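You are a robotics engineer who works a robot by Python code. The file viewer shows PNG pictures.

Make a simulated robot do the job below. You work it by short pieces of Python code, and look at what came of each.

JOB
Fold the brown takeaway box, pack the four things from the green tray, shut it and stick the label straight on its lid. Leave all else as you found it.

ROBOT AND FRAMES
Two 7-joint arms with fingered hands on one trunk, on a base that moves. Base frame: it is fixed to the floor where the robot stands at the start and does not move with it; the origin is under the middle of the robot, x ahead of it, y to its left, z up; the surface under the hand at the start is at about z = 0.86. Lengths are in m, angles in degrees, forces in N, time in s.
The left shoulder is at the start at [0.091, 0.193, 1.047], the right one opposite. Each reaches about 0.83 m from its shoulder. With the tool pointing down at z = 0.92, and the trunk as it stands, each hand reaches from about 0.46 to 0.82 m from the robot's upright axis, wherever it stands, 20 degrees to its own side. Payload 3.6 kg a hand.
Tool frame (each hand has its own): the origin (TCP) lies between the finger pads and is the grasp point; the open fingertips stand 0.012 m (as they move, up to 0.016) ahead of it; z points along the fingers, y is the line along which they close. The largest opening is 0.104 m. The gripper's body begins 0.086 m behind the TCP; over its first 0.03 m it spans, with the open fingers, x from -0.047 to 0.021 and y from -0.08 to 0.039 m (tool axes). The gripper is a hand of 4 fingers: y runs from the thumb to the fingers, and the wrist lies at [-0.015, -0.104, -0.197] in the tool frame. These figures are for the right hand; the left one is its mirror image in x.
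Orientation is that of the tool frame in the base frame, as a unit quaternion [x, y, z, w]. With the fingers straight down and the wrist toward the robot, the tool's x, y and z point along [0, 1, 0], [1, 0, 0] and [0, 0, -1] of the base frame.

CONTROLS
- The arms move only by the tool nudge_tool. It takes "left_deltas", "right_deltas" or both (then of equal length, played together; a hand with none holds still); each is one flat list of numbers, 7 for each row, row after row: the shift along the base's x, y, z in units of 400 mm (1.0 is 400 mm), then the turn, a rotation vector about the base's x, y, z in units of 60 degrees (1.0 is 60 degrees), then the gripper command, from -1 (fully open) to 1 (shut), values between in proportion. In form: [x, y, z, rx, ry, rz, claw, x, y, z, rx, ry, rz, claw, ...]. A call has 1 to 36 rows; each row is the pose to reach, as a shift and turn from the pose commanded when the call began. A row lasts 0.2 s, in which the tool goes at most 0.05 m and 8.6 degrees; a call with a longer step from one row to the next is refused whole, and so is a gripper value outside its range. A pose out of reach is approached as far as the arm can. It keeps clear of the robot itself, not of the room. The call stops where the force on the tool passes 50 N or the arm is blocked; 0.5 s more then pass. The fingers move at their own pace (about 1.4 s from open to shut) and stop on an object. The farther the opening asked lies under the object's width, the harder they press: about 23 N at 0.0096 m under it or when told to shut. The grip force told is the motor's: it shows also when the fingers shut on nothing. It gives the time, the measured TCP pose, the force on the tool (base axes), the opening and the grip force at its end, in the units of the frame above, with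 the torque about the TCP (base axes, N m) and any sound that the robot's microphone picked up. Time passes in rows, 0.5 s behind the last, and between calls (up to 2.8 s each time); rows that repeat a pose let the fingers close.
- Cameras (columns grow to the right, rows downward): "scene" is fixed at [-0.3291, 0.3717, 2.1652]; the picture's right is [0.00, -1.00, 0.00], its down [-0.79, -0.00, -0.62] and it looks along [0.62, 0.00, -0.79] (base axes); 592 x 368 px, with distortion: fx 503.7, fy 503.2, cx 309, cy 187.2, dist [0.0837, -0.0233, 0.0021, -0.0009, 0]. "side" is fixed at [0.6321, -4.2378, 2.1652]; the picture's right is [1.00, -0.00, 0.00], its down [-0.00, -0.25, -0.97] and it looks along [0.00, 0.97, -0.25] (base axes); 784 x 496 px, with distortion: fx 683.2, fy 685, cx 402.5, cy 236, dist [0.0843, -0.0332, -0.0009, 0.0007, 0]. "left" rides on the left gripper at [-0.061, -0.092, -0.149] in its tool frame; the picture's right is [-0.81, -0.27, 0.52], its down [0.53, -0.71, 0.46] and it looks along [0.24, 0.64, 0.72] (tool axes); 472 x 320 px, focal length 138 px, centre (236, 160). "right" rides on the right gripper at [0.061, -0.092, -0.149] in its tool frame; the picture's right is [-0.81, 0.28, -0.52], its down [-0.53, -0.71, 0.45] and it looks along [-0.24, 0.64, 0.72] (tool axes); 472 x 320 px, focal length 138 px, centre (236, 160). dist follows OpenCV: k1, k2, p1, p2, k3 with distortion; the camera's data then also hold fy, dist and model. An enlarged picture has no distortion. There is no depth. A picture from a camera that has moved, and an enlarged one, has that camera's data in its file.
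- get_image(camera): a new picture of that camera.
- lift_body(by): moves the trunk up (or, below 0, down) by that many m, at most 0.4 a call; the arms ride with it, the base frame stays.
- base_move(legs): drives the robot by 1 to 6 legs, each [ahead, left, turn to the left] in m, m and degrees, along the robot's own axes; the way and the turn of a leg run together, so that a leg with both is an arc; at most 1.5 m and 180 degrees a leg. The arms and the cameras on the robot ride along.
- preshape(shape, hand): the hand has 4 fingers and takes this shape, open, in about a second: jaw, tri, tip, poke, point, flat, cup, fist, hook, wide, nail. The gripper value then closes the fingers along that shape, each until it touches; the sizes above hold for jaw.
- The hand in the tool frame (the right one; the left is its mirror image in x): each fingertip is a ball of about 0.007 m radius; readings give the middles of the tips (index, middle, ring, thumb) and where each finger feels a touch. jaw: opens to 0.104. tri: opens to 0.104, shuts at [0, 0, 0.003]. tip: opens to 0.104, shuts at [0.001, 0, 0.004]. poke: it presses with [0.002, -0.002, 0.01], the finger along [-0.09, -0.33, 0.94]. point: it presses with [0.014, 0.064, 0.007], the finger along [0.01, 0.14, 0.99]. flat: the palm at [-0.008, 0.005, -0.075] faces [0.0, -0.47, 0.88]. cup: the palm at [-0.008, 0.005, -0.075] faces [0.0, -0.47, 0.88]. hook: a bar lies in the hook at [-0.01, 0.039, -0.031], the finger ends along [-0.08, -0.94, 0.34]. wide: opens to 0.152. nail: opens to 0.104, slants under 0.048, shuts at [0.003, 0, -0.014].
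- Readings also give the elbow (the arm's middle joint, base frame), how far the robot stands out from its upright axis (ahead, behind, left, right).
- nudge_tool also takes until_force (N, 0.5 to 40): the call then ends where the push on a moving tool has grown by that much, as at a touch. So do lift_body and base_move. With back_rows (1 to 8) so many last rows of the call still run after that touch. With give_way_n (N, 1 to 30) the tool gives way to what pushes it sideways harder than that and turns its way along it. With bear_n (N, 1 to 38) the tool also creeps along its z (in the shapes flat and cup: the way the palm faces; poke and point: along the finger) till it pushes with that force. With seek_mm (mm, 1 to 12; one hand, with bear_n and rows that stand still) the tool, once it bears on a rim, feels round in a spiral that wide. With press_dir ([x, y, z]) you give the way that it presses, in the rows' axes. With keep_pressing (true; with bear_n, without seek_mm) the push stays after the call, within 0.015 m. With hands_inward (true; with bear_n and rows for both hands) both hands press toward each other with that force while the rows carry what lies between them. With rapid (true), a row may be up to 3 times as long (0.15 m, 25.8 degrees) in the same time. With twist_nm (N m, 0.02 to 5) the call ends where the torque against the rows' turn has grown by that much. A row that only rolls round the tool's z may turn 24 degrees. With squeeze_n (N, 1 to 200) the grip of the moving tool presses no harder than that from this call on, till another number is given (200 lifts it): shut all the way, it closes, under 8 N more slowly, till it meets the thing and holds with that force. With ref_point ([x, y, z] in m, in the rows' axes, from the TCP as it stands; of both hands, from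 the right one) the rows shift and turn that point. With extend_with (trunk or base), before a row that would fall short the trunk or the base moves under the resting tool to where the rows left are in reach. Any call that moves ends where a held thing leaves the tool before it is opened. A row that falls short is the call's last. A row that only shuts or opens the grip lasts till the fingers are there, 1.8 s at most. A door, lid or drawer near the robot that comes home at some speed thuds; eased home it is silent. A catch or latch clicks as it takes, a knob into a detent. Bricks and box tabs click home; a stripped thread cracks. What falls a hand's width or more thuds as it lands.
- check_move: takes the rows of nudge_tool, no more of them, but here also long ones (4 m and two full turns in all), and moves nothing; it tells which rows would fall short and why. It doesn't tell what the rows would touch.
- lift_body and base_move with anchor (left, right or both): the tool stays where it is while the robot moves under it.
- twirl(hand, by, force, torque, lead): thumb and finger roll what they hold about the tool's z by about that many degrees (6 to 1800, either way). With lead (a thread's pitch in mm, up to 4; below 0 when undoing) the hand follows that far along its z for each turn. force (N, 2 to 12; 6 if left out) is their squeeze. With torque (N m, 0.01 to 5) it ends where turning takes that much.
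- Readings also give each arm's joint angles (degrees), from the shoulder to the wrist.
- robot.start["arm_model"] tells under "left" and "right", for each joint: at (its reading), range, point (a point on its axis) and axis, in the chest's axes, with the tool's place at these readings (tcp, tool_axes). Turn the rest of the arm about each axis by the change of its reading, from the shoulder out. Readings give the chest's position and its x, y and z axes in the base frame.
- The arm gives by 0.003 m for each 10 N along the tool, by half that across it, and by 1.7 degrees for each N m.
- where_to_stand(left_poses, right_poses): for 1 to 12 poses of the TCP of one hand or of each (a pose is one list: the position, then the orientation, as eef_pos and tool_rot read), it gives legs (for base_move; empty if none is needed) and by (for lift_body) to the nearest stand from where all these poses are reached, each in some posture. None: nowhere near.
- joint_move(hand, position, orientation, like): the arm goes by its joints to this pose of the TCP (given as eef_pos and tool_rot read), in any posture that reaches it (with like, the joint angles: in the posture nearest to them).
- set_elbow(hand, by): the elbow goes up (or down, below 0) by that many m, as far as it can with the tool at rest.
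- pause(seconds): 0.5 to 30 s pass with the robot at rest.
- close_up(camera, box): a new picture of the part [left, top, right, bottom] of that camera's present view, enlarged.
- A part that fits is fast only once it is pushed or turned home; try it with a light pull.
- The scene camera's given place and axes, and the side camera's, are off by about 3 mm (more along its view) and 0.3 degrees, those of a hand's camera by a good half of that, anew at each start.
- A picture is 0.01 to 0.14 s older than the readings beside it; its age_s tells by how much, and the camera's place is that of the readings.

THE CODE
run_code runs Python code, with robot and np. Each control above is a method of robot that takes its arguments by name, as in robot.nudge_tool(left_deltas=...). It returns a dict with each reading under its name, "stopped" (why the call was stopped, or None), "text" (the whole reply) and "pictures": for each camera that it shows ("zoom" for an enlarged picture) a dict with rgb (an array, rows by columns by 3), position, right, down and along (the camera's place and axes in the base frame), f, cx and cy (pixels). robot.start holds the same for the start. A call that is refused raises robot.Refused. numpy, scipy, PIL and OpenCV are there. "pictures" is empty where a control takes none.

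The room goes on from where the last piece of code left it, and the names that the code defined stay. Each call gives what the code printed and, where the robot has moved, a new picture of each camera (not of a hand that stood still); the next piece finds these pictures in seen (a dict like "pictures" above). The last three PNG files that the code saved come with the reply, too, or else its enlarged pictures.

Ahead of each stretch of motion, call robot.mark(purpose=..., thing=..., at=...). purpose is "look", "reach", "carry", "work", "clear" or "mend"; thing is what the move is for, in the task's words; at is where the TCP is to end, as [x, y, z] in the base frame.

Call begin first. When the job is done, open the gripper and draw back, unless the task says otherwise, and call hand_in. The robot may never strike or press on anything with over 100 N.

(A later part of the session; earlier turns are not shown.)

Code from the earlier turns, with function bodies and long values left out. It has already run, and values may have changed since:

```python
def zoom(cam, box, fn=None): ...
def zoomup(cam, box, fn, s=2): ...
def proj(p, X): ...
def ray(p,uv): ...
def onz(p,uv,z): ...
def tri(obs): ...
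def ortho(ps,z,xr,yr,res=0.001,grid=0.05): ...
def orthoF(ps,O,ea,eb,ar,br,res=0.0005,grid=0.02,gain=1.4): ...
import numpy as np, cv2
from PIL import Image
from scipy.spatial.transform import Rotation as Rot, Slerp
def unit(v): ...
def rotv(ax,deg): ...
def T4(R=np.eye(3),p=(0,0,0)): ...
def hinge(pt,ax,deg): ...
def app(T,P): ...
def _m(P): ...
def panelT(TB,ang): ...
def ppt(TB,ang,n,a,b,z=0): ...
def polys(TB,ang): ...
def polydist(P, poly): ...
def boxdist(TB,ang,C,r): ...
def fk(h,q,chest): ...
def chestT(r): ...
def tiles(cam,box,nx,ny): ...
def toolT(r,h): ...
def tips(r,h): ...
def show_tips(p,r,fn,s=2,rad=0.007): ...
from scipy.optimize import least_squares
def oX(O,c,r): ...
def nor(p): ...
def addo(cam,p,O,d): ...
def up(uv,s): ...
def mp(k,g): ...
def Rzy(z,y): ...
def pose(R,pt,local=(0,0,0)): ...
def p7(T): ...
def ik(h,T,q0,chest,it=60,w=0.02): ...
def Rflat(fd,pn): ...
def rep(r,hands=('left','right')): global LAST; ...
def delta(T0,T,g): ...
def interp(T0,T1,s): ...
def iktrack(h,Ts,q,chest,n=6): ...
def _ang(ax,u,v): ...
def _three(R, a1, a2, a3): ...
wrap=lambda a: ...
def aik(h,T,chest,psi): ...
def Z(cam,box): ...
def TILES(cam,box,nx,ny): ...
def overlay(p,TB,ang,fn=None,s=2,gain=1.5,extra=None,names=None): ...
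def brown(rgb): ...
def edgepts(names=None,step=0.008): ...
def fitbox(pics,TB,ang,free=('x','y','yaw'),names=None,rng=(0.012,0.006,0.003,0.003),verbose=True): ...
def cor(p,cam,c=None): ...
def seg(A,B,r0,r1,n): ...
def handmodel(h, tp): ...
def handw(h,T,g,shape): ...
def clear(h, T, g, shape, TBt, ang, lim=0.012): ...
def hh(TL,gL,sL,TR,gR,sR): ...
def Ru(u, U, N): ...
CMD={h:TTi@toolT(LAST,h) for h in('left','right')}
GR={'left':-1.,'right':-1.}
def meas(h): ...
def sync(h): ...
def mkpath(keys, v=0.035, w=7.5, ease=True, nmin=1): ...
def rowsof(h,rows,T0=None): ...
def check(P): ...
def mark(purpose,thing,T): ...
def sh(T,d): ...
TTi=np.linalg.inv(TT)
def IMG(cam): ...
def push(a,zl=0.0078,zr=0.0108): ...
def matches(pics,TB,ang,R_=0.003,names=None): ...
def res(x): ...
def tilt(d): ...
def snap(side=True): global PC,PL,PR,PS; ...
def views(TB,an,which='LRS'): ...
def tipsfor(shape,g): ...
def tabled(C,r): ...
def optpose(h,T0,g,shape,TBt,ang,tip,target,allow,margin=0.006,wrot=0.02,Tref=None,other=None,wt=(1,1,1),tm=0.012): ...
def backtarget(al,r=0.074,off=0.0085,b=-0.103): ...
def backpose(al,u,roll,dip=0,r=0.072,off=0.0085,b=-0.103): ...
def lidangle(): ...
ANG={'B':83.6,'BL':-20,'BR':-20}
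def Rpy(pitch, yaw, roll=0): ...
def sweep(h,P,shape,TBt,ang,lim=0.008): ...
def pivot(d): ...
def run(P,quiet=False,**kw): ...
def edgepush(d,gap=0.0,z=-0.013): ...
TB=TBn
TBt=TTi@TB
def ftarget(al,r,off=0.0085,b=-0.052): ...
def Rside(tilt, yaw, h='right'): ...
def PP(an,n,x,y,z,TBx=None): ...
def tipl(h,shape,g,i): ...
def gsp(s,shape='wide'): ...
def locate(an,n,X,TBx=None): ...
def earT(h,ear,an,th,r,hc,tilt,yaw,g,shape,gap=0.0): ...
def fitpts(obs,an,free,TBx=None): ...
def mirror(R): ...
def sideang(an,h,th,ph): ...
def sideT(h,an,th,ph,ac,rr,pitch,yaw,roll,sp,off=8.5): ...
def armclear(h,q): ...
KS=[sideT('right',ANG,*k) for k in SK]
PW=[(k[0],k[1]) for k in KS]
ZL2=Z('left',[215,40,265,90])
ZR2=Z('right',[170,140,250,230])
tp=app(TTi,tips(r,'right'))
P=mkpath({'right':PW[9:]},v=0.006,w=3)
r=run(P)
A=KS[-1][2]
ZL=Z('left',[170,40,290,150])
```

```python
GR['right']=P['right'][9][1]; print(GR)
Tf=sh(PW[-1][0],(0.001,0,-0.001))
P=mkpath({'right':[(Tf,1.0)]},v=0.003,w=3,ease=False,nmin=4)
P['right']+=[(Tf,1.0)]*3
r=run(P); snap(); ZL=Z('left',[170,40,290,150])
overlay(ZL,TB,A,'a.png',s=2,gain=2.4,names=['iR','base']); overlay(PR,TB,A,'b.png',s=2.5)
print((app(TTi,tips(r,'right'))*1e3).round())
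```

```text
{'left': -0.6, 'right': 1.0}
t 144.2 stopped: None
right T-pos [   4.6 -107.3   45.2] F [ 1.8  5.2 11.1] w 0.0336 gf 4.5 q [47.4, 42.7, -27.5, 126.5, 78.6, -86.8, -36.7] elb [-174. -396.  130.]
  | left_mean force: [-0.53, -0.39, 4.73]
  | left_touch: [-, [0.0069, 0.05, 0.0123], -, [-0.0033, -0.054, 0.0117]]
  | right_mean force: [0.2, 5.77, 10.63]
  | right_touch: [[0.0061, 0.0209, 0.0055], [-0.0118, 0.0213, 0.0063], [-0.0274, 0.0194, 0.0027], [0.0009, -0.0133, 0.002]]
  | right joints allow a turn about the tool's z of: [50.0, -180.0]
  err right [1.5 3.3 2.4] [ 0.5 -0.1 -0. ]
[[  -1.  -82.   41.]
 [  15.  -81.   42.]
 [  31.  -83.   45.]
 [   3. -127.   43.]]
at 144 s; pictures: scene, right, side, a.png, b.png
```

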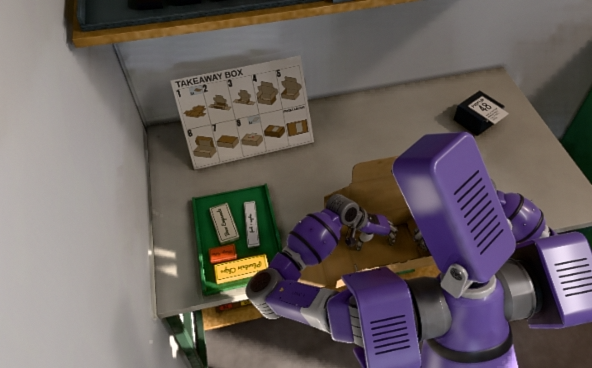

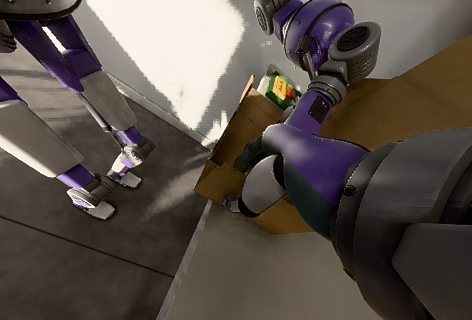

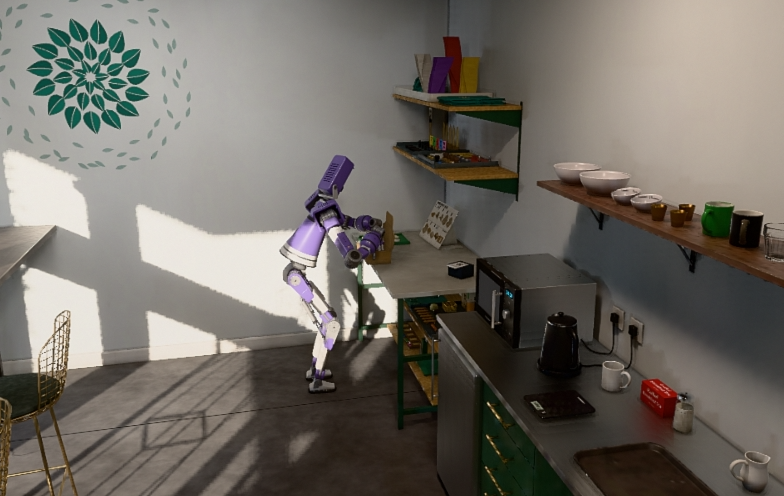

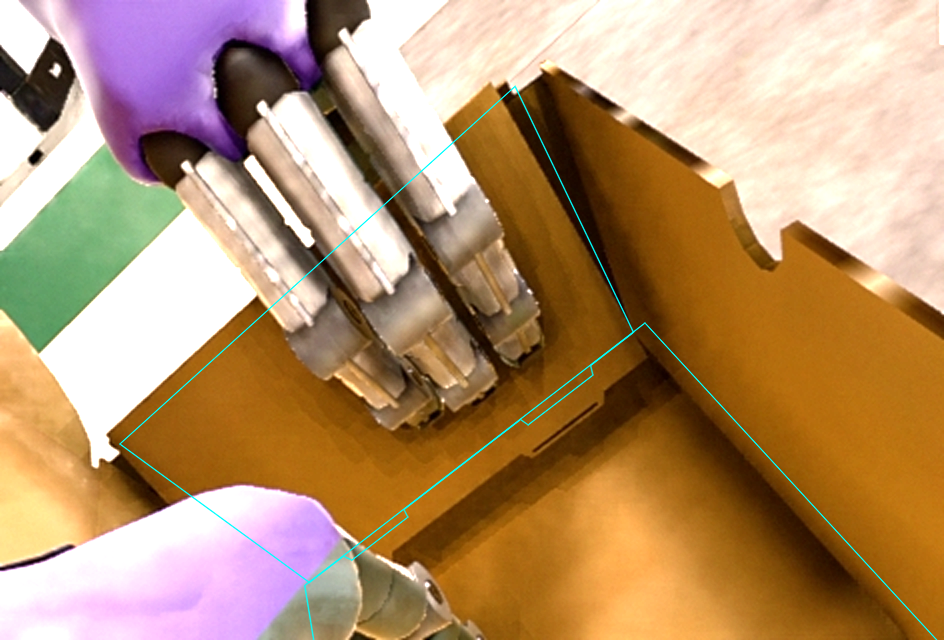

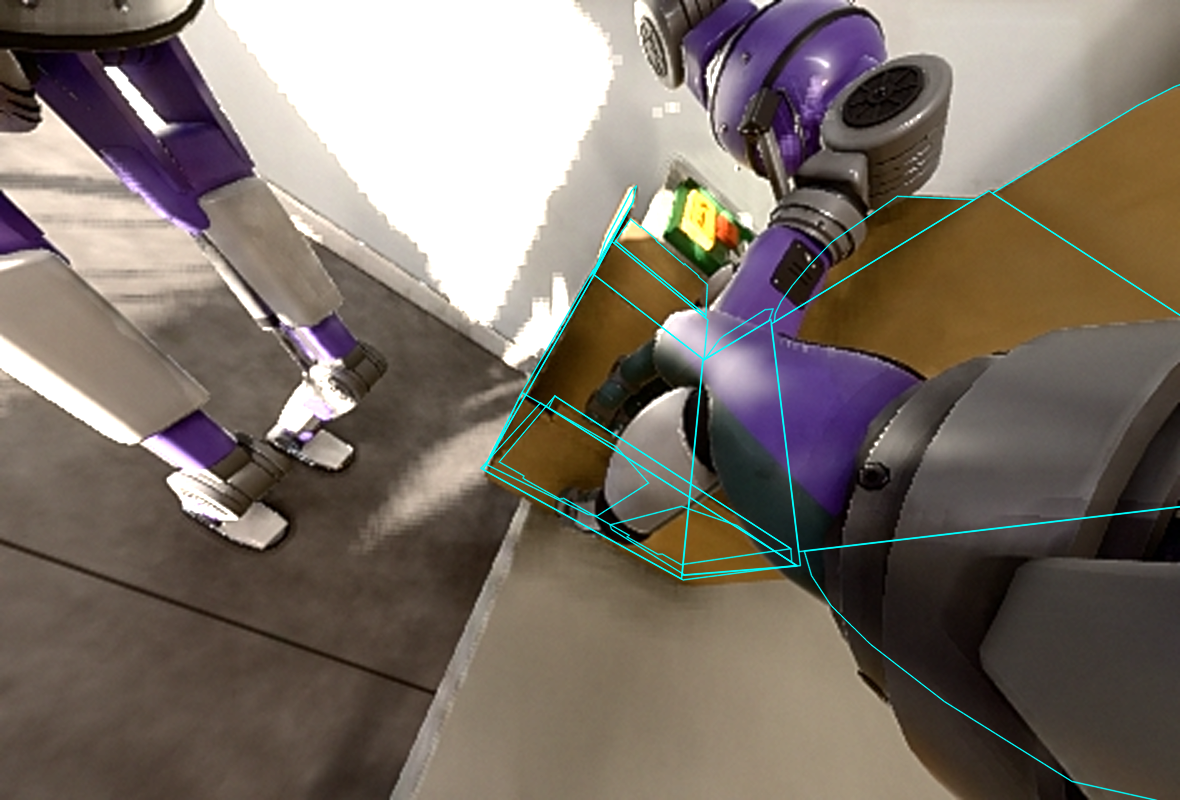

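```python
snap(); ZL=Z('left',[190,45,280,130]); ZR=Z('right',[180,140,270,225]); ZC=Z('scene',[375,200,445,270])
def sv(p,fn,s=2,g=2.4): Image.fromarray(np.clip(cv2.resize(p['rgb'],None,fx=s,fy=s,interpolation=cv2.INTER_CUBIC)*g,0,255).astype(np.uint8)).save(fn)
sv(ZL,'a.png'); sv(ZR,'b.png'); sv(ZC,'c.png',g=1.8)
```

```text
at 144 s; pictures: a.png, b.png, c.png
```

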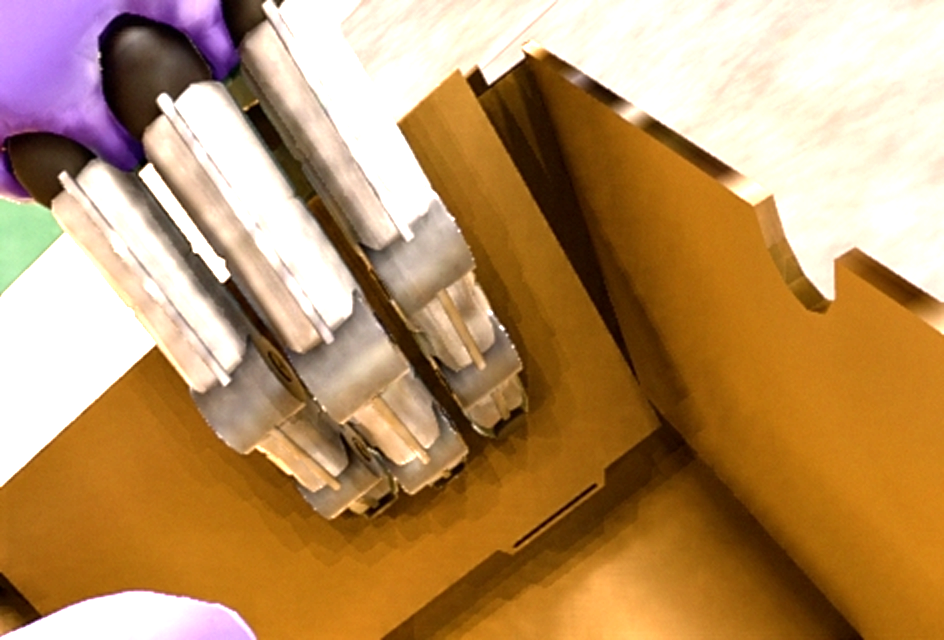

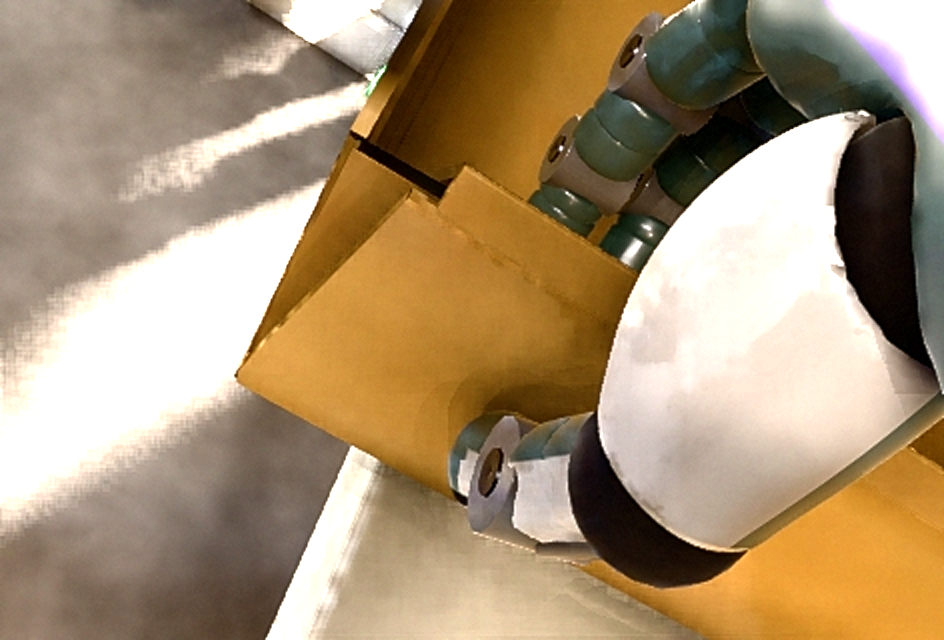

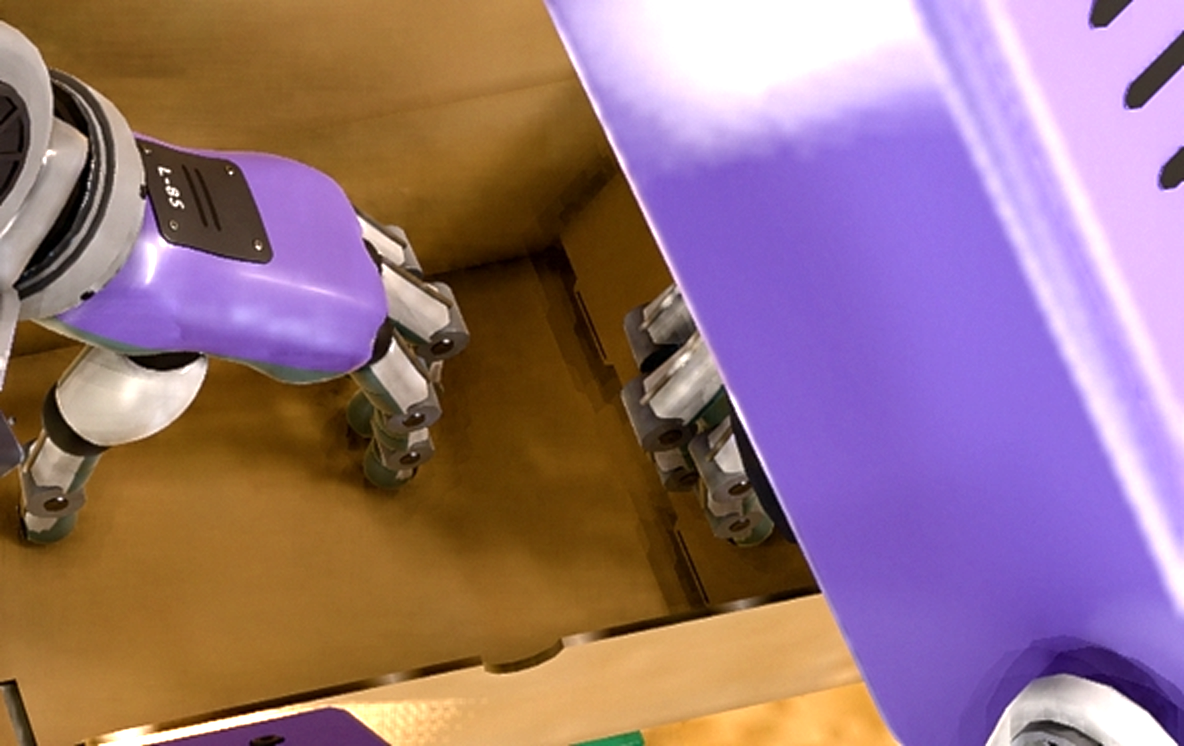

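```python
TBi=np.linalg.inv(TB)
def trB(*obs):
    X,e=tri([(p,((u+0.5)/2-0.5,(v+0.5)/2-0.5)) for p,(u,v) in obs]); return (app(TBi,X)*1e3).round(1),e
print('tab front',trB((ZL,(597,485)),(ZC,(707,603))))
print('tab rear',trB((ZL,(515,547)),(ZC,(678,530))))
print('top inner',trB((ZL,(459,69)),(ZR,(466,165))))
print('outer top',trB((ZL,(476,65)),(ZR,(412,188))))
print('F top',trB((ZL,(532,50)),(ZR,(360,133))))
def onA(p,uv,a):
    o,d=ray(p,((uv[0]+0.5)/2-0.5,(uv[1]+0.5)/2-0.5)); o=app(TBi,o); d=TBi[:3,:3]@d; return ((o+d*(a/1e3-o[0])/d[0])*1e3).round(1)
print(onA(ZL,(660,425),-71.5),onA(ZL,(604,485),-53.6),onA(ZL,(513,556),-26.8),onA(ZL,(459,69),-74.5),onA(ZR,(466,165),-74.5),onA(ZR,(440,205),-74.5),onA(ZR,(412,188),-78.4),onA(ZR,(237,378),-78.4))
```

```text
tab front (array([-49.2, -77.5,  14.4]), [0.0005, 0.0005])
tab rear (array([-25.9, -77.8,  14.4]), [0.0002, 0.0002])
top inner (array([ -70.5, -118. ,   85.4]), [0.0002, 0.0002])
outer top (array([ -74.8, -123.6,   82.1]), [0.0005, 0.0005])
F top (array([ -84.5, -118.1,   79. ]), [0.0001, 0.0001])
[ -71.5 -114.1   -7.4] [ -53.6 -165.4  -47.6] [-26.8 -46.6  34.7] [ -74.5 -154.6   74.6] [ -74.5 -131.   101.6] [ -74.5 -135.3   98.1] [ -78.4 -135.7   98.6] [ -78.4 -139.8   39.3]
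at 144 s; pictures: none, as the robot has not moved
```

```python
Z1=Z('right',[205,150,241,178]); Z2=Z('left',[228,42,264,70]); Z3=Z('side',[372,248,396,270])
sv(Z1,'a.png',g=2.4); sv(Z2,'b.png',g=2.6); sv(Z3,'c.png',g=2)
for a in (-71,-75): print(a,onA(ZR,(466,165),a),onA(ZR,(440,205),a),onA(ZR,(412,188),a),onA(ZR,(237,378),a),onA(ZR,(445,190),a))
print(app(TBi,ZR['position'])*1e3,app(TBi,ZL['position'])*1e3)
```

```text
-71 [ -71.  -119.    86.8] [ -71.  -124.    82.8] [ -71.  -106.8   59.3] [ -71.  -112.7  -24.4] [ -71.  -120.6   81.7]
-75 [ -75.  -132.7  103.7] [ -75.  -136.9  100.3] [ -75.  -122.4   80.5] [ -75.  -127.4   10.1] [ -75.  -134.    99.4]
[ -96.4009 -205.8068  194.3082] [-42.0451 132.7548 159.9115]
at 144 s; pictures: a.png, b.png, c.png
```

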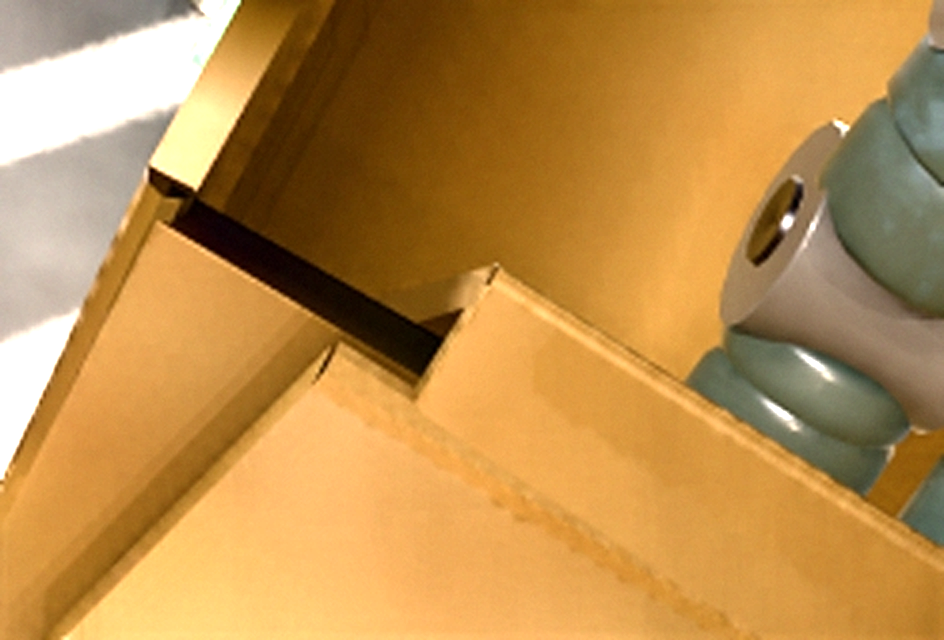

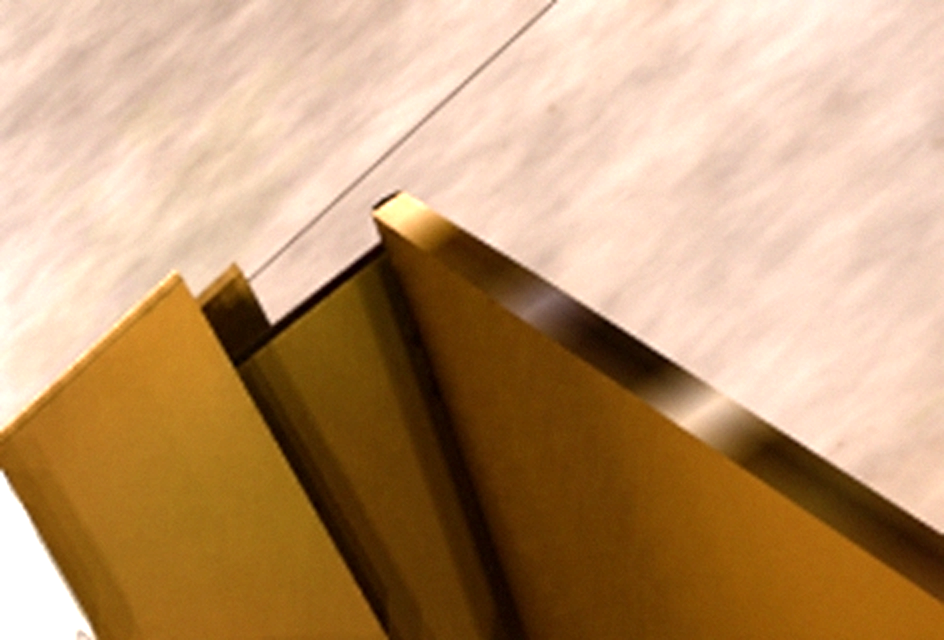

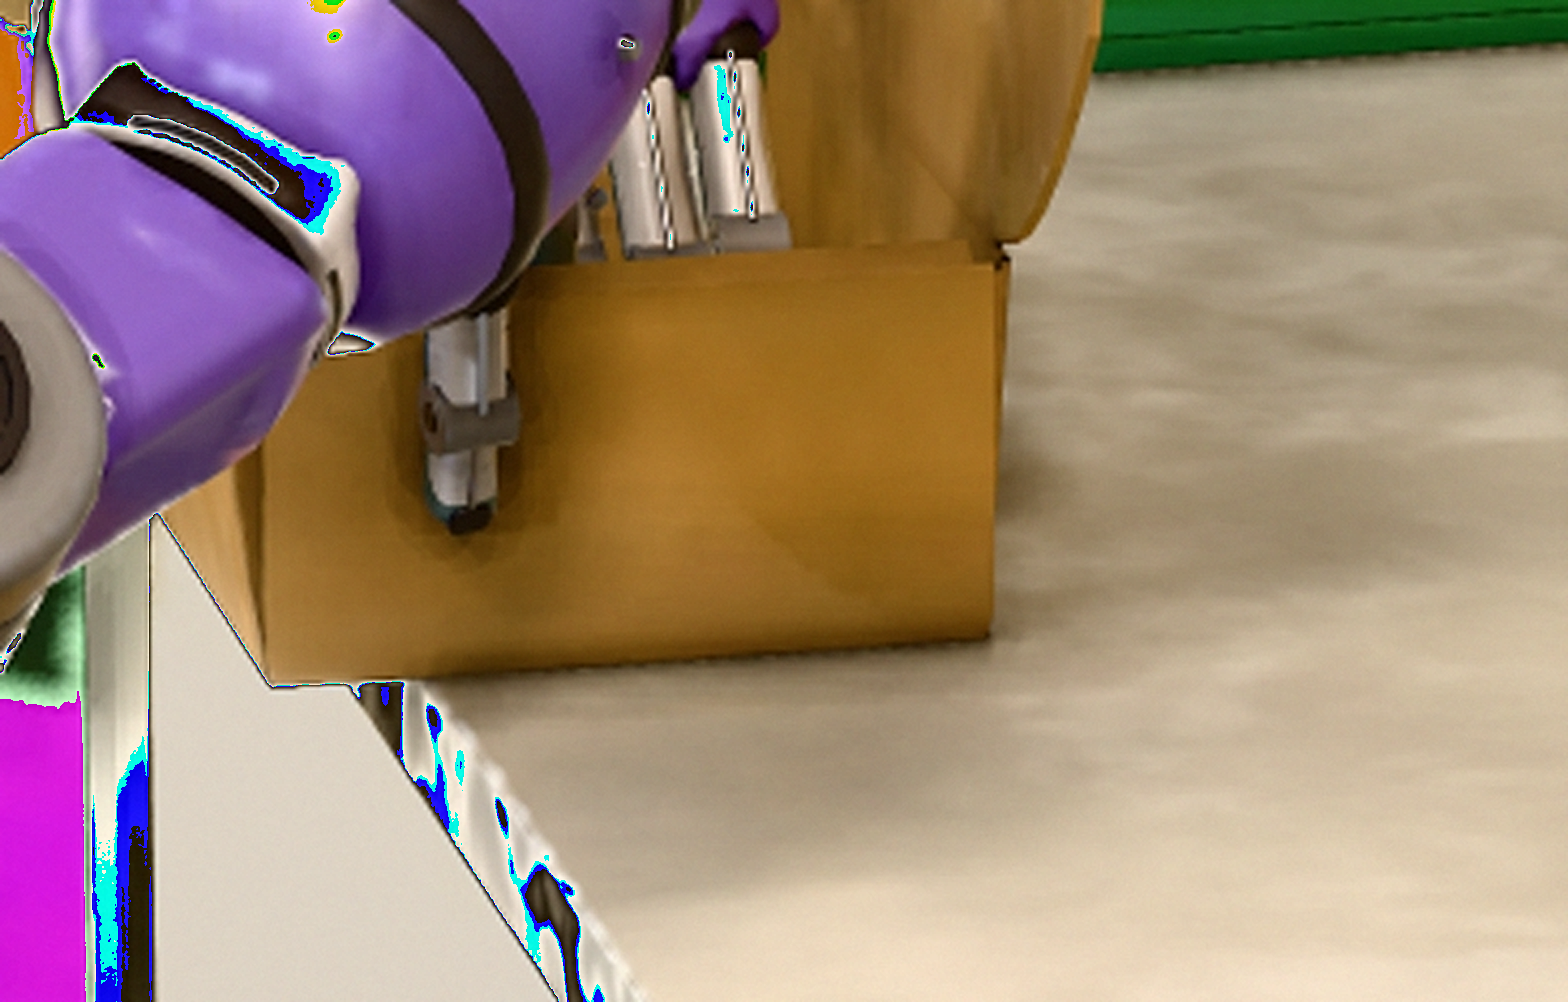

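```python
Lhold=CMD['left'].copy(); print(Lhold[:3,3]*1e3, meas('left')[:3,3]*1e3)
sync('left')
P={'left':[(sh(CMD['left'],(0,0,-0.003)),GR['left']),(sh(CMD['left'],(0,0,-0.0065)),GR['left'])]}
mark('work','hold the box floor down',P['left'][-1][0])
r=run(P); rep(r,['right']); print(r['right_ft_torque'],r['right_fingertips'])
```

```text
[60.7438 44.0994  2.2977] [62.233  43.5552 11.7   ]
t 145.0 stopped: None
left T-pos [62.7 42.9 12.4] F [ 0.3 -0.1 16.5] w 0.0817 gf 0.1 q [68.3, 41.5, -56.2, 112.1, 78.3, -68.6, -34.5] elb [-96. 378. 169.]
  | left_touch: [-, [0.0071, 0.0493, 0.0109], -, [-0.005, -0.0566, 0.0097]]
  | right_touch: [[0.0064, 0.021, 0.0059], [-0.013, 0.021, 0.0072], [-0.0265, 0.0191, 0.0032], [0.0008, -0.0112, 0.0024]]
  | left joints allow a turn about the tool's z of: [170.0, -110.0]
  err left [ 0.5 -0.6  7.2] [ 0.1 -0.4  0. ]
t 145.0 stopped: None
right T-pos [   4.4 -107.6   45.1] F [ 3.8  6.2 10.1] w 0.0332 gf 4.4 q [47.4, 42.7, -27.5, 126.4, 78.5, -86.7, -36.7] elb [-174. -396.  130.]
  | left_touch: [-, [0.0071, 0.0493, 0.0109], -, [-0.005, -0.0566, 0.0097]]
  | right_touch: [[0.0064, 0.021, 0.0059], [-0.013, 0.021, 0.0072], [-0.0265, 0.0191, 0.0032], [0.0008, -0.0112, 0.0024]]
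  | left joints allow a turn about the tool's z of: [170.0, -110.0]
[0.27, 0.0, -0.05] [[0.0054, 0.025, 0.0043], [-0.0108, 0.026, 0.0031], [-0.0269, 0.0243, 0.0009], [0.0014, -0.0199, 0.0022]]
at 145 s; pictures: scene, side
```

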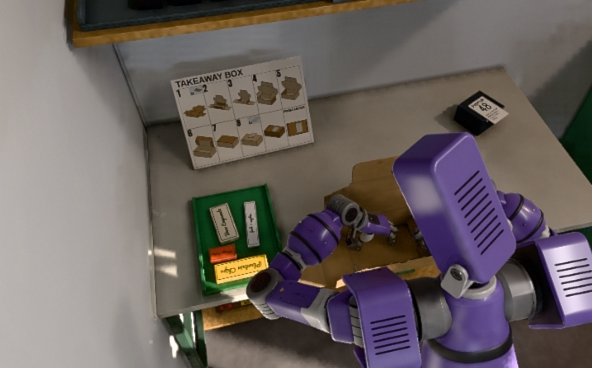

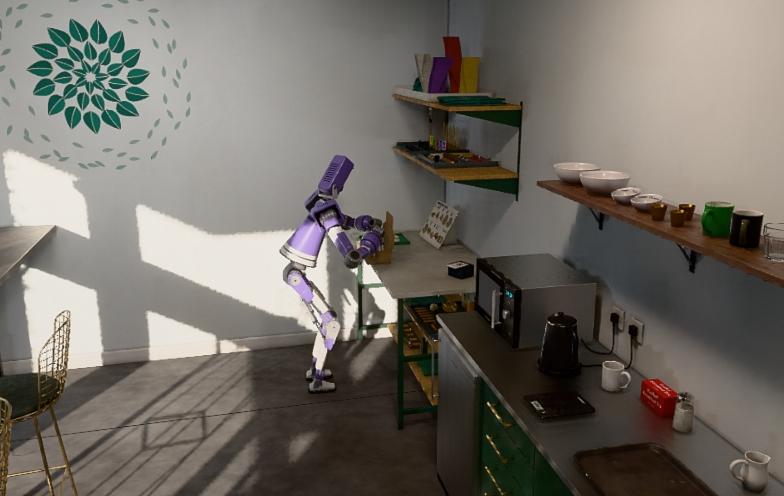

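```python
def state(r):
    tp=app(np.linalg.inv(TBt)@TTi,tips(r,'right'))*1e3; print('tips(box)',tp.round(1).tolist(),'torque',r['right_ft_torque'])
state(r)
T1=sh(CMD['right'],(0,-0.002,-0.001)); T2=sh(CMD['right'],(0,-0.004,-0.0015))
mark('work','press the right inner wall out against the ears',T2)
r=run({'right':[(T1,1.0),(T2,1.0),(T2,1.0)]}); state(r)
ZL=Z('left',[190,45,280,130]); Z2=Z('left',[228,42,264,70]); sv(ZL,'a.png'); sv(Z2,'b.png',g=2.6)
```

```text
tips(box) [[-42.1, -88.2, 39.9], [-26.0, -87.1, 41.2], [-9.9, -88.7, 43.4], [-37.8, -133.0, 41.8]] torque [0.27, 0.0, -0.05]
t 146.1 stopped: stopped in row 3 (right hand): the held thing left the tool; the commanded pose is now the measured one
right T-pos [   6.6 -111.1   47.3] F [1.  2.1 2.5] w 0.0327 gf 6.0 q [47.1, 43.2, -26.9, 126.6, 79.0, -86.4, -37.2] elb [-177. -398.  132.]
  | left_touch: [-, [0.0076, 0.0505, 0.0118], -, -]
  | right_touch: [[0.0063, 0.0204, 0.0061], [-0.0102, 0.0201, 0.0065], -, [0.0009, -0.0129, 0.0032]]
  | right joints allow a turn about the tool's z of: [50.0, -180.0]
  | stopped in row 3 (right hand): the held thing left the tool; the commanded pose is now the measured one
  err right [3.6 3.5 6. ] [ 0.9 -0.2 -0.1]
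tips(box) [[-40.5, -92.5, 42.7], [-23.6, -91.5, 41.8], [-7.6, -92.2, 45.9], [-35.6, -136.8, 43.4]] torque [0.05, 0.03, -0.02]
at 146 s; pictures: scene, side, a.png, b.png
```

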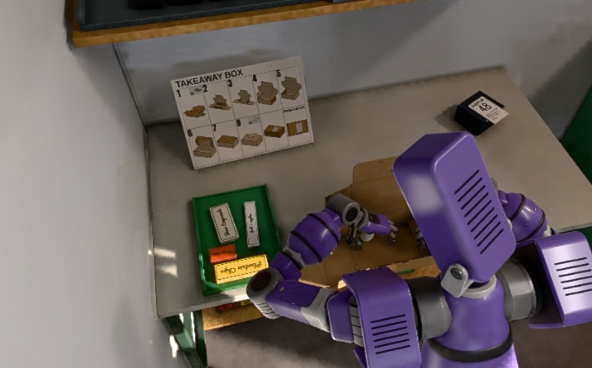

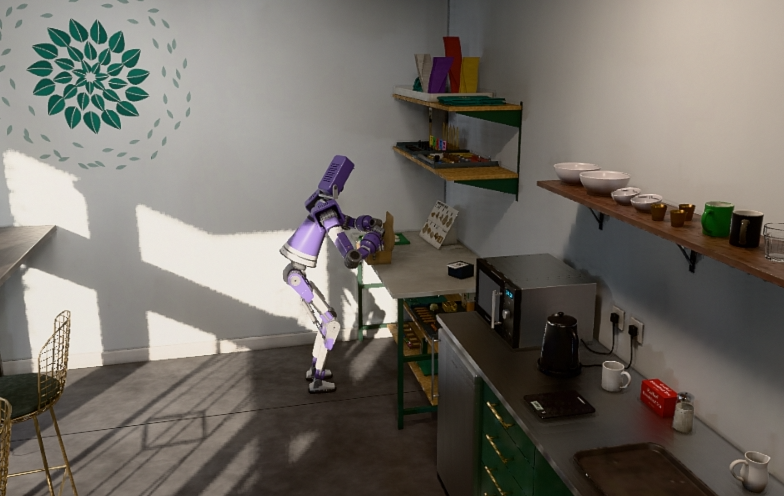

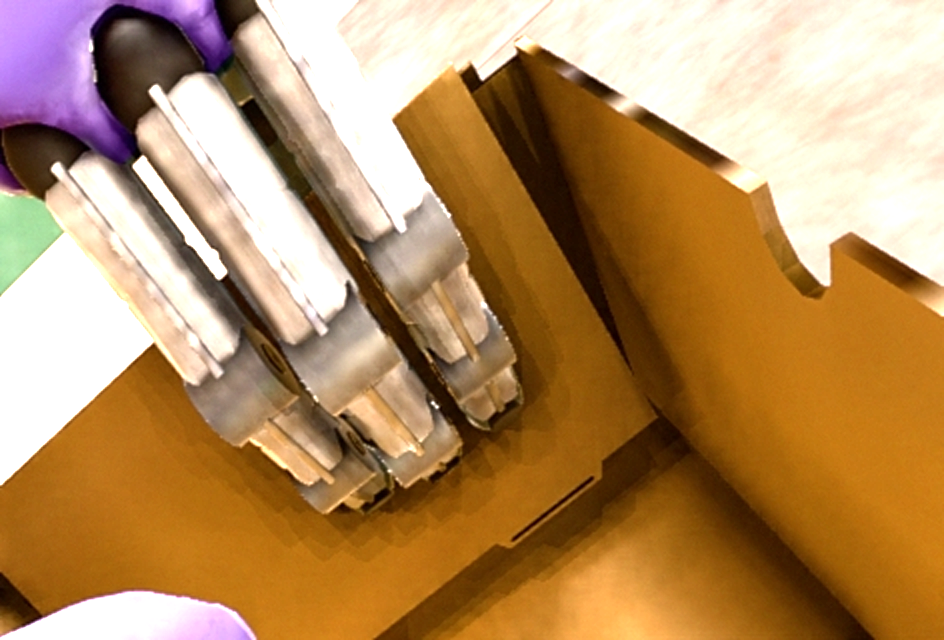

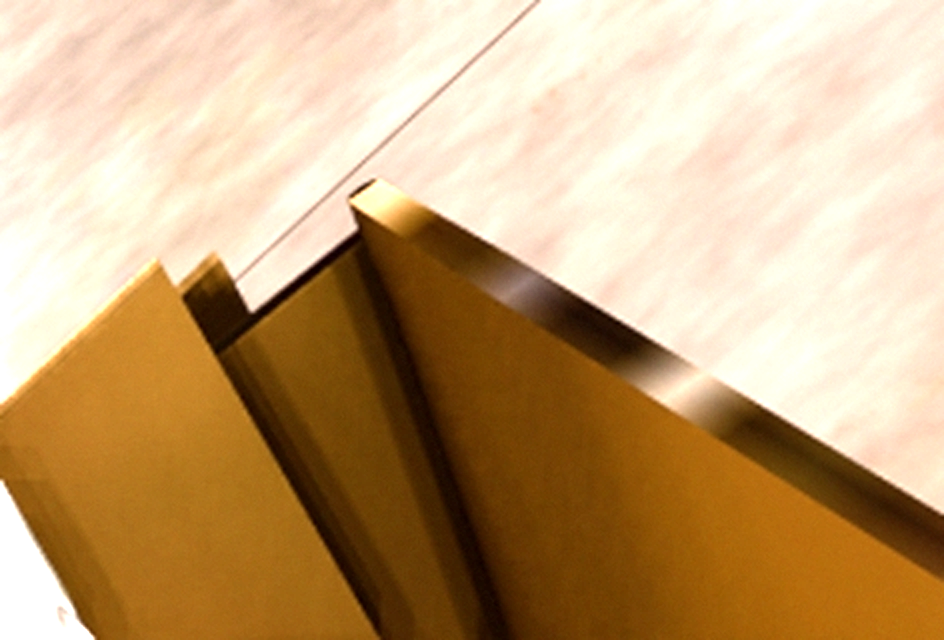

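```python
snap()
A=dict(ANG); A.update({'oR':88.5,'sR':60,'iR':92,'FR':90,'BR':90,'F':82.5})
TBn,An=fitbox([PL,PR,PS,PC],TB,A,free=('x','y','yaw','F','B','lid'),names=['F','FL','lid','lF','lR','lL','oR','oL','iL','BL'],rng=(0.006,0.004,0.003))
print((TTi@TBn).round(4)); views(TBn,An,'LRS'); rep(r)
```

```text
n 444 med 1.37 {'x': np.float64(-0.53), 'y': np.float64(-7.27), 'yaw': np.float64(1.1), 'F': np.float64(2.44), 'B': np.float64(0.26), 'lid': np.float64(-0.71)} {np.str_('lR'): 49, np.str_('oL'): 32, np.str_('lid'): 45, np.str_('FL'): 18, np.str_('lF'): 58, np.str_('lL'): 43, np.str_('F'): 64, np.str_('iL'): 28, np.str_('oR'): 93, np.str_('BL'): 14}
[[ 0.9999 -0.0119  0.      0.0412]
 [ 0.0119  0.9999  0.     -0.002 ]
 [ 0.      0.      1.      0.001 ]
 [ 0.      0.      0.      1.    ]]
t 146.1 stopped: stopped in row 3 (right hand): the held thing left the tool; the commanded pose is now the measured one
left T-pos [62.8 41.7 12.8] F [ 0.4 -0.7  0.5] w 0.0822 gf 1.0 q [68.4, 41.5, -56.1, 112.4, 78.3, -68.7, -34.4] elb [-100.  376.  170.]
right T-pos [   6.6 -111.1   47.3] F [1.  2.1 2.5] w 0.0327 gf 6.0 q [47.1, 43.2, -26.9, 126.6, 79.0, -86.4, -37.2] elb [-177. -398.  132.]
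  | left_touch: [-, [0.0076, 0.0505, 0.0118], -, -]
  | right_touch: [[0.0063, 0.0204, 0.0061], [-0.0102, 0.0201, 0.0065], -, [0.0009, -0.0129, 0.0032]]
  | right joints allow a turn about the tool's z of: [50.0, -180.0]
  | stopped in row 3 (right hand): the held thing left the tool; the commanded pose is now the measured one
at 146 s; pictures: a.png, b.png, c.png
```

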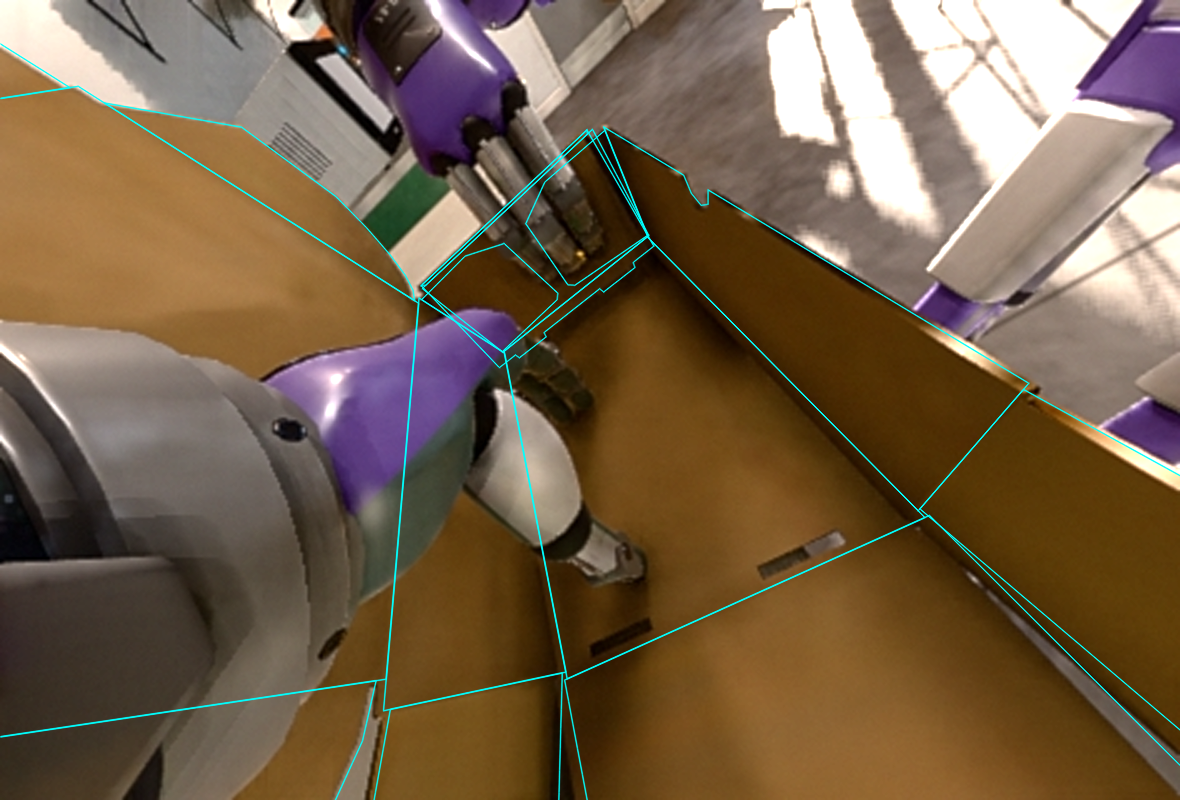

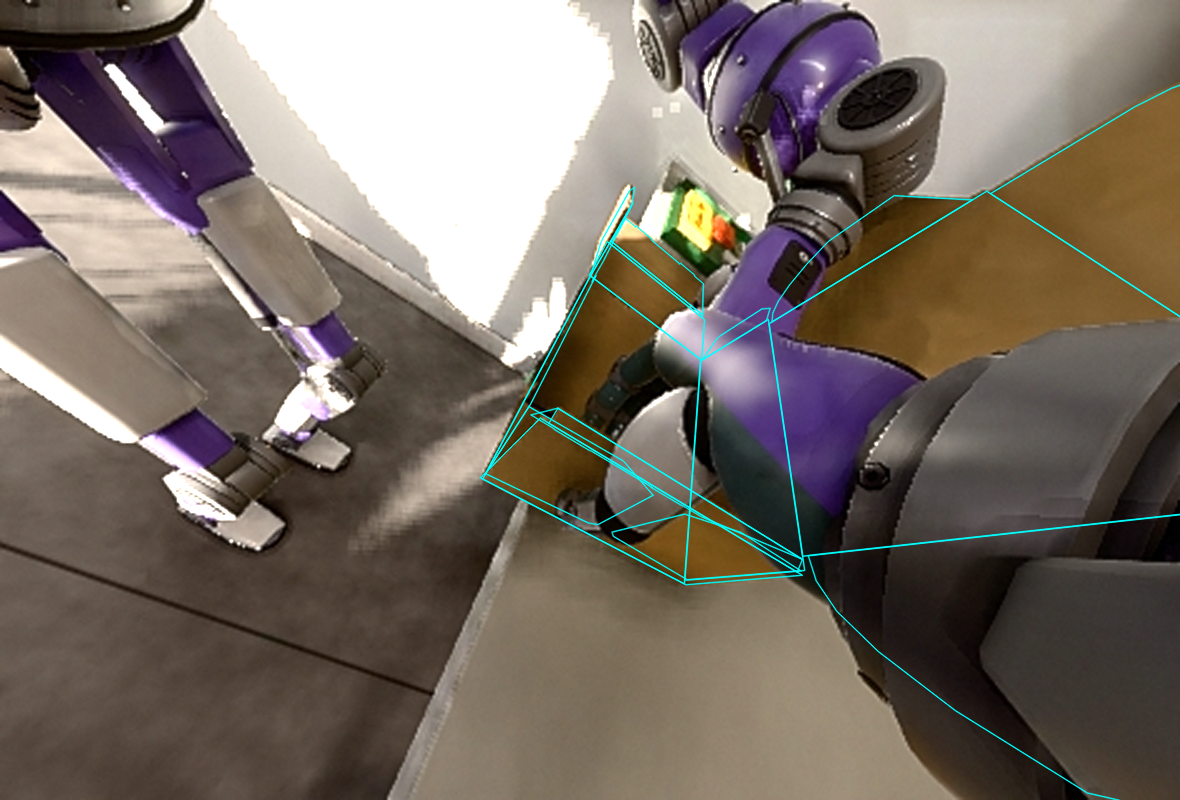

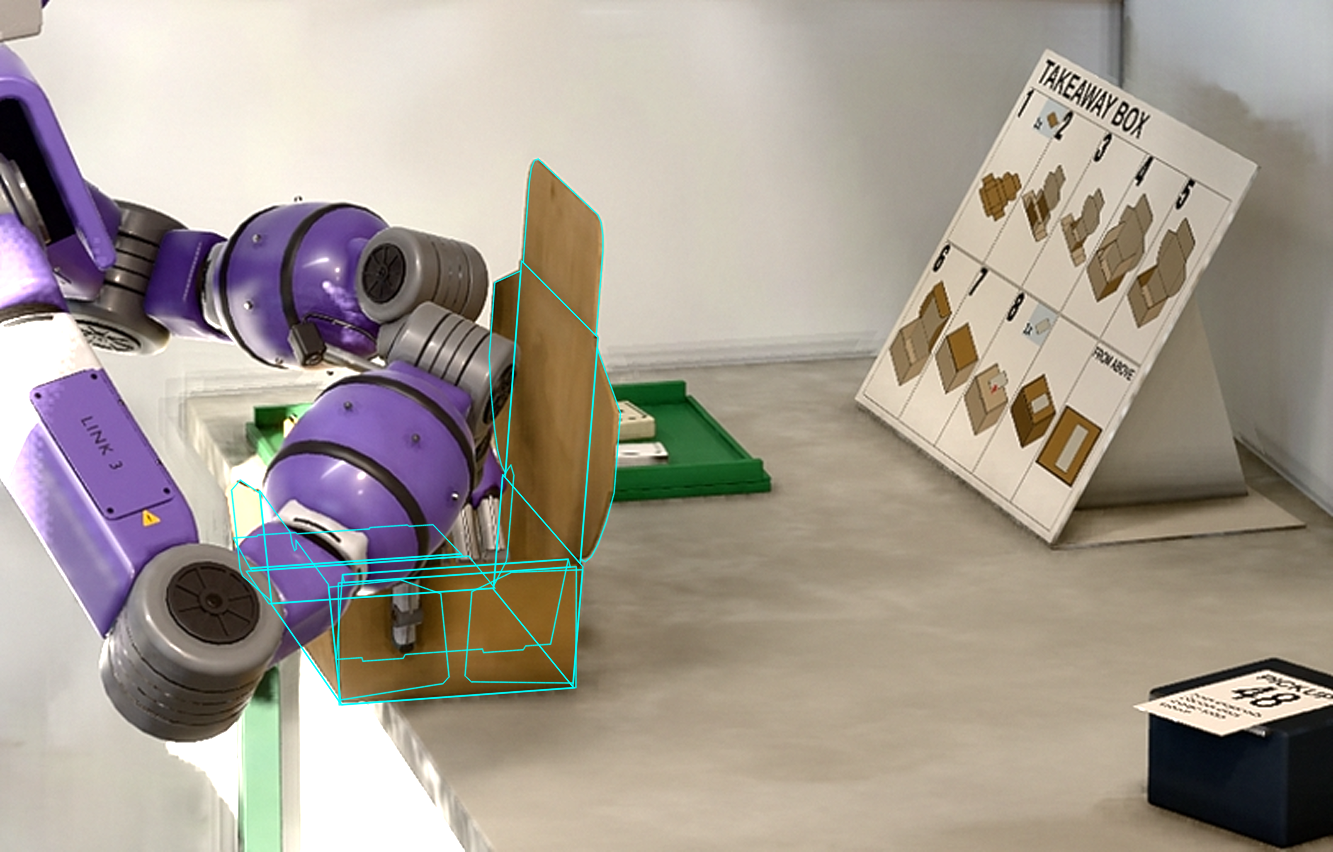

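```python
ZA=Z('left',[290,130,440,240]); ZB=Z('left',[190,35,310,135]); ZD=Z('left',[205,225,295,290])
overlay(ZA,TBn,An,'a.png',s=2,gain=2.0,names=['F','base','FL']); overlay(ZB,TBn,An,'b.png',s=2,gain=2.3,names=['F','base','oR']); overlay(ZD,TBn,An,'c.png',s=2,gain=2.3,names=['B','base'])
```

```text
at 146 s; pictures: a.png, b.png, c.png
```

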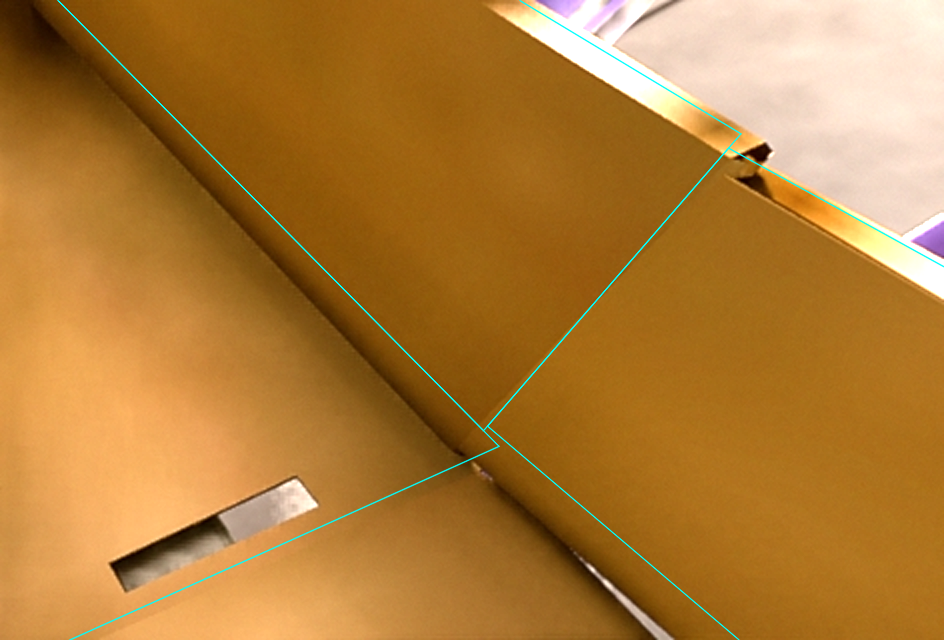

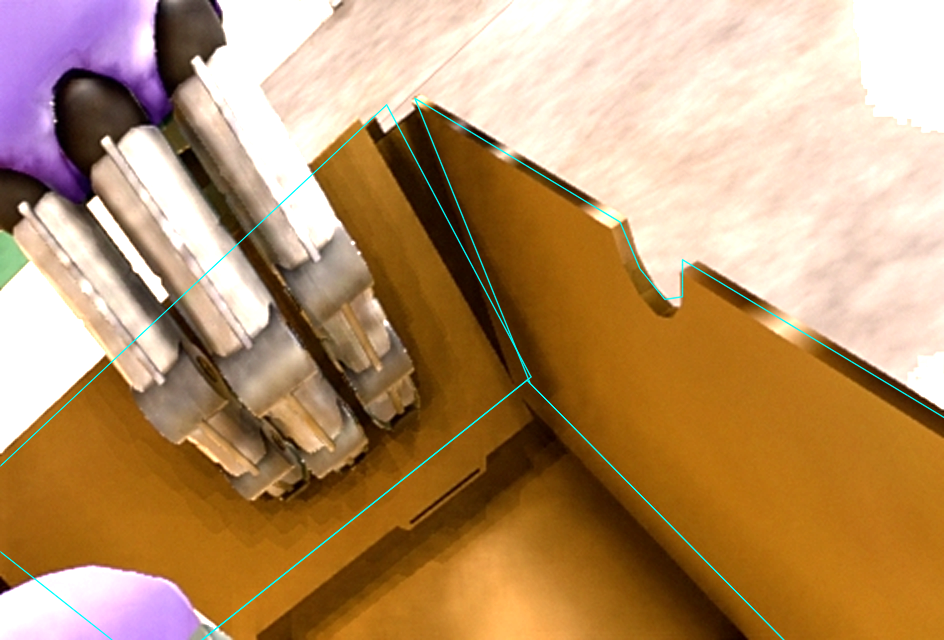

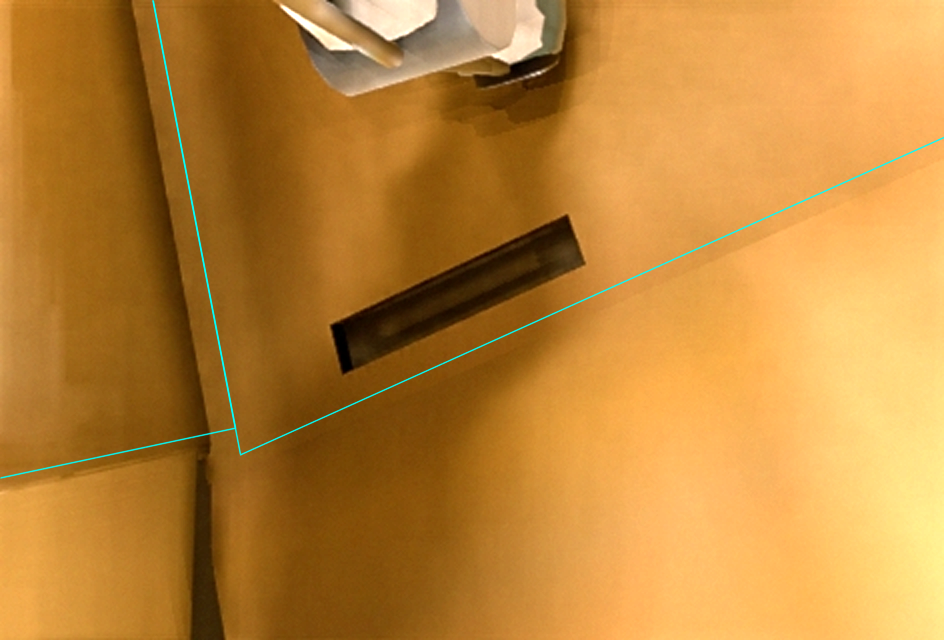

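```python
def fitpose(obs,TB0,an,free):
    def mk(x):
        a=dict(an); d=np.zeros(6)
        for k,v in zip(free,x):
            if k in('x','y','z','roll','pitch','yaw'): d[('x','y','z','roll','pitch','yaw').index(k)]=v
            else: a[k]=a.get(k,0)+v
        return TB0@T4(Rot.from_rotvec(np.radians(d[3:])).as_matrix(),d[:3]/1e3),a
    def f(x):
        Ts=panelT(*mk(x)); o=[]
        for p,n,v,uv in obs:
            uv=(np.array(uv,float)+0.5)/2-0.5; v=np.array(v,float)/1e3
            X=app(Ts[n],v); dep=((X if X.ndim==1 else X[0])-p['position'])@p['along']
            if X.ndim==1: o+=list((proj(p,X)-uv)*dep/p['f']*1e3)
            else:
                oo,d=ray(p,uv); nn=unit(np.cross(d,X[1]-X[0])); o.append((X[0]-oo)@nn*1e3)
        return np.array(o)
    s=least_squares(f,np.zeros(len(free))); T,a=mk(s.x); Tt=TTi@T
    print({k:round(a[k],1) for k in free if k in a},'pos',(Tt[:3,3]*1e3).round(1),'rot',np.degrees(Rot.from_matrix(Tt[:3,:3]).as_rotvec()).round(2),'res',s.fun.round(1)); return T,a
fl=[(-75.7,-100,1.24),(-75.7,100,1.24)]
obs=[(ZA,'base',(-40.2,113.2,1.24),(212,534.5)),(ZD,'base',(40.2,113.2,1.24),(457,294)),(ZA,'F',(-157.9,117.65,1.24),(730,157)),(ZB,'F',(-157.9,-117.65,1.24),(415,104)),
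     (ZB,'F',(-157.9,-9.9,1.24),(612,226)),(ZB,'F',(-157.9,9.9,1.24),(683,263)),(ZA,'base',fl,(100,75)),(ZA,'base',fl,(440,435)),(ZB,'base',fl,(570,452)),(ZB,'base',fl,(750,625)),
     (ZD,'base',[(75.7,0,1.24),(75.7,100,1.24)],(170,210))]
TBn,An=fitpose(obs,TBn,An,('x','y','yaw','F'))
_=fitpose(obs,TBn,An,('x','y','z','yaw','F'))
```

```text
{'F': np.float64(82.5)} pos [44.6 -0.4  1. ] rot [0.   0.   0.65] res [-0.6 -0.6  0.3 -0.7  1.   0.2 -0.5 -0.1  0.9  0.8 -0.4  1.  -0.2 -0.3 -0.8  1.6 -0.2]
{'F': np.float64(82.7)} pos [44.6 -0.3  1.4] rot [0.   0.   0.63] res [-0.6 -0.5  0.1 -0.5  1.1  0.2 -0.8 -0.4  0.7  0.5 -0.6  0.7 -0.3 -0.4 -0.9  1.5  0. ]
at 146 s; pictures: none, as the robot has not moved
```

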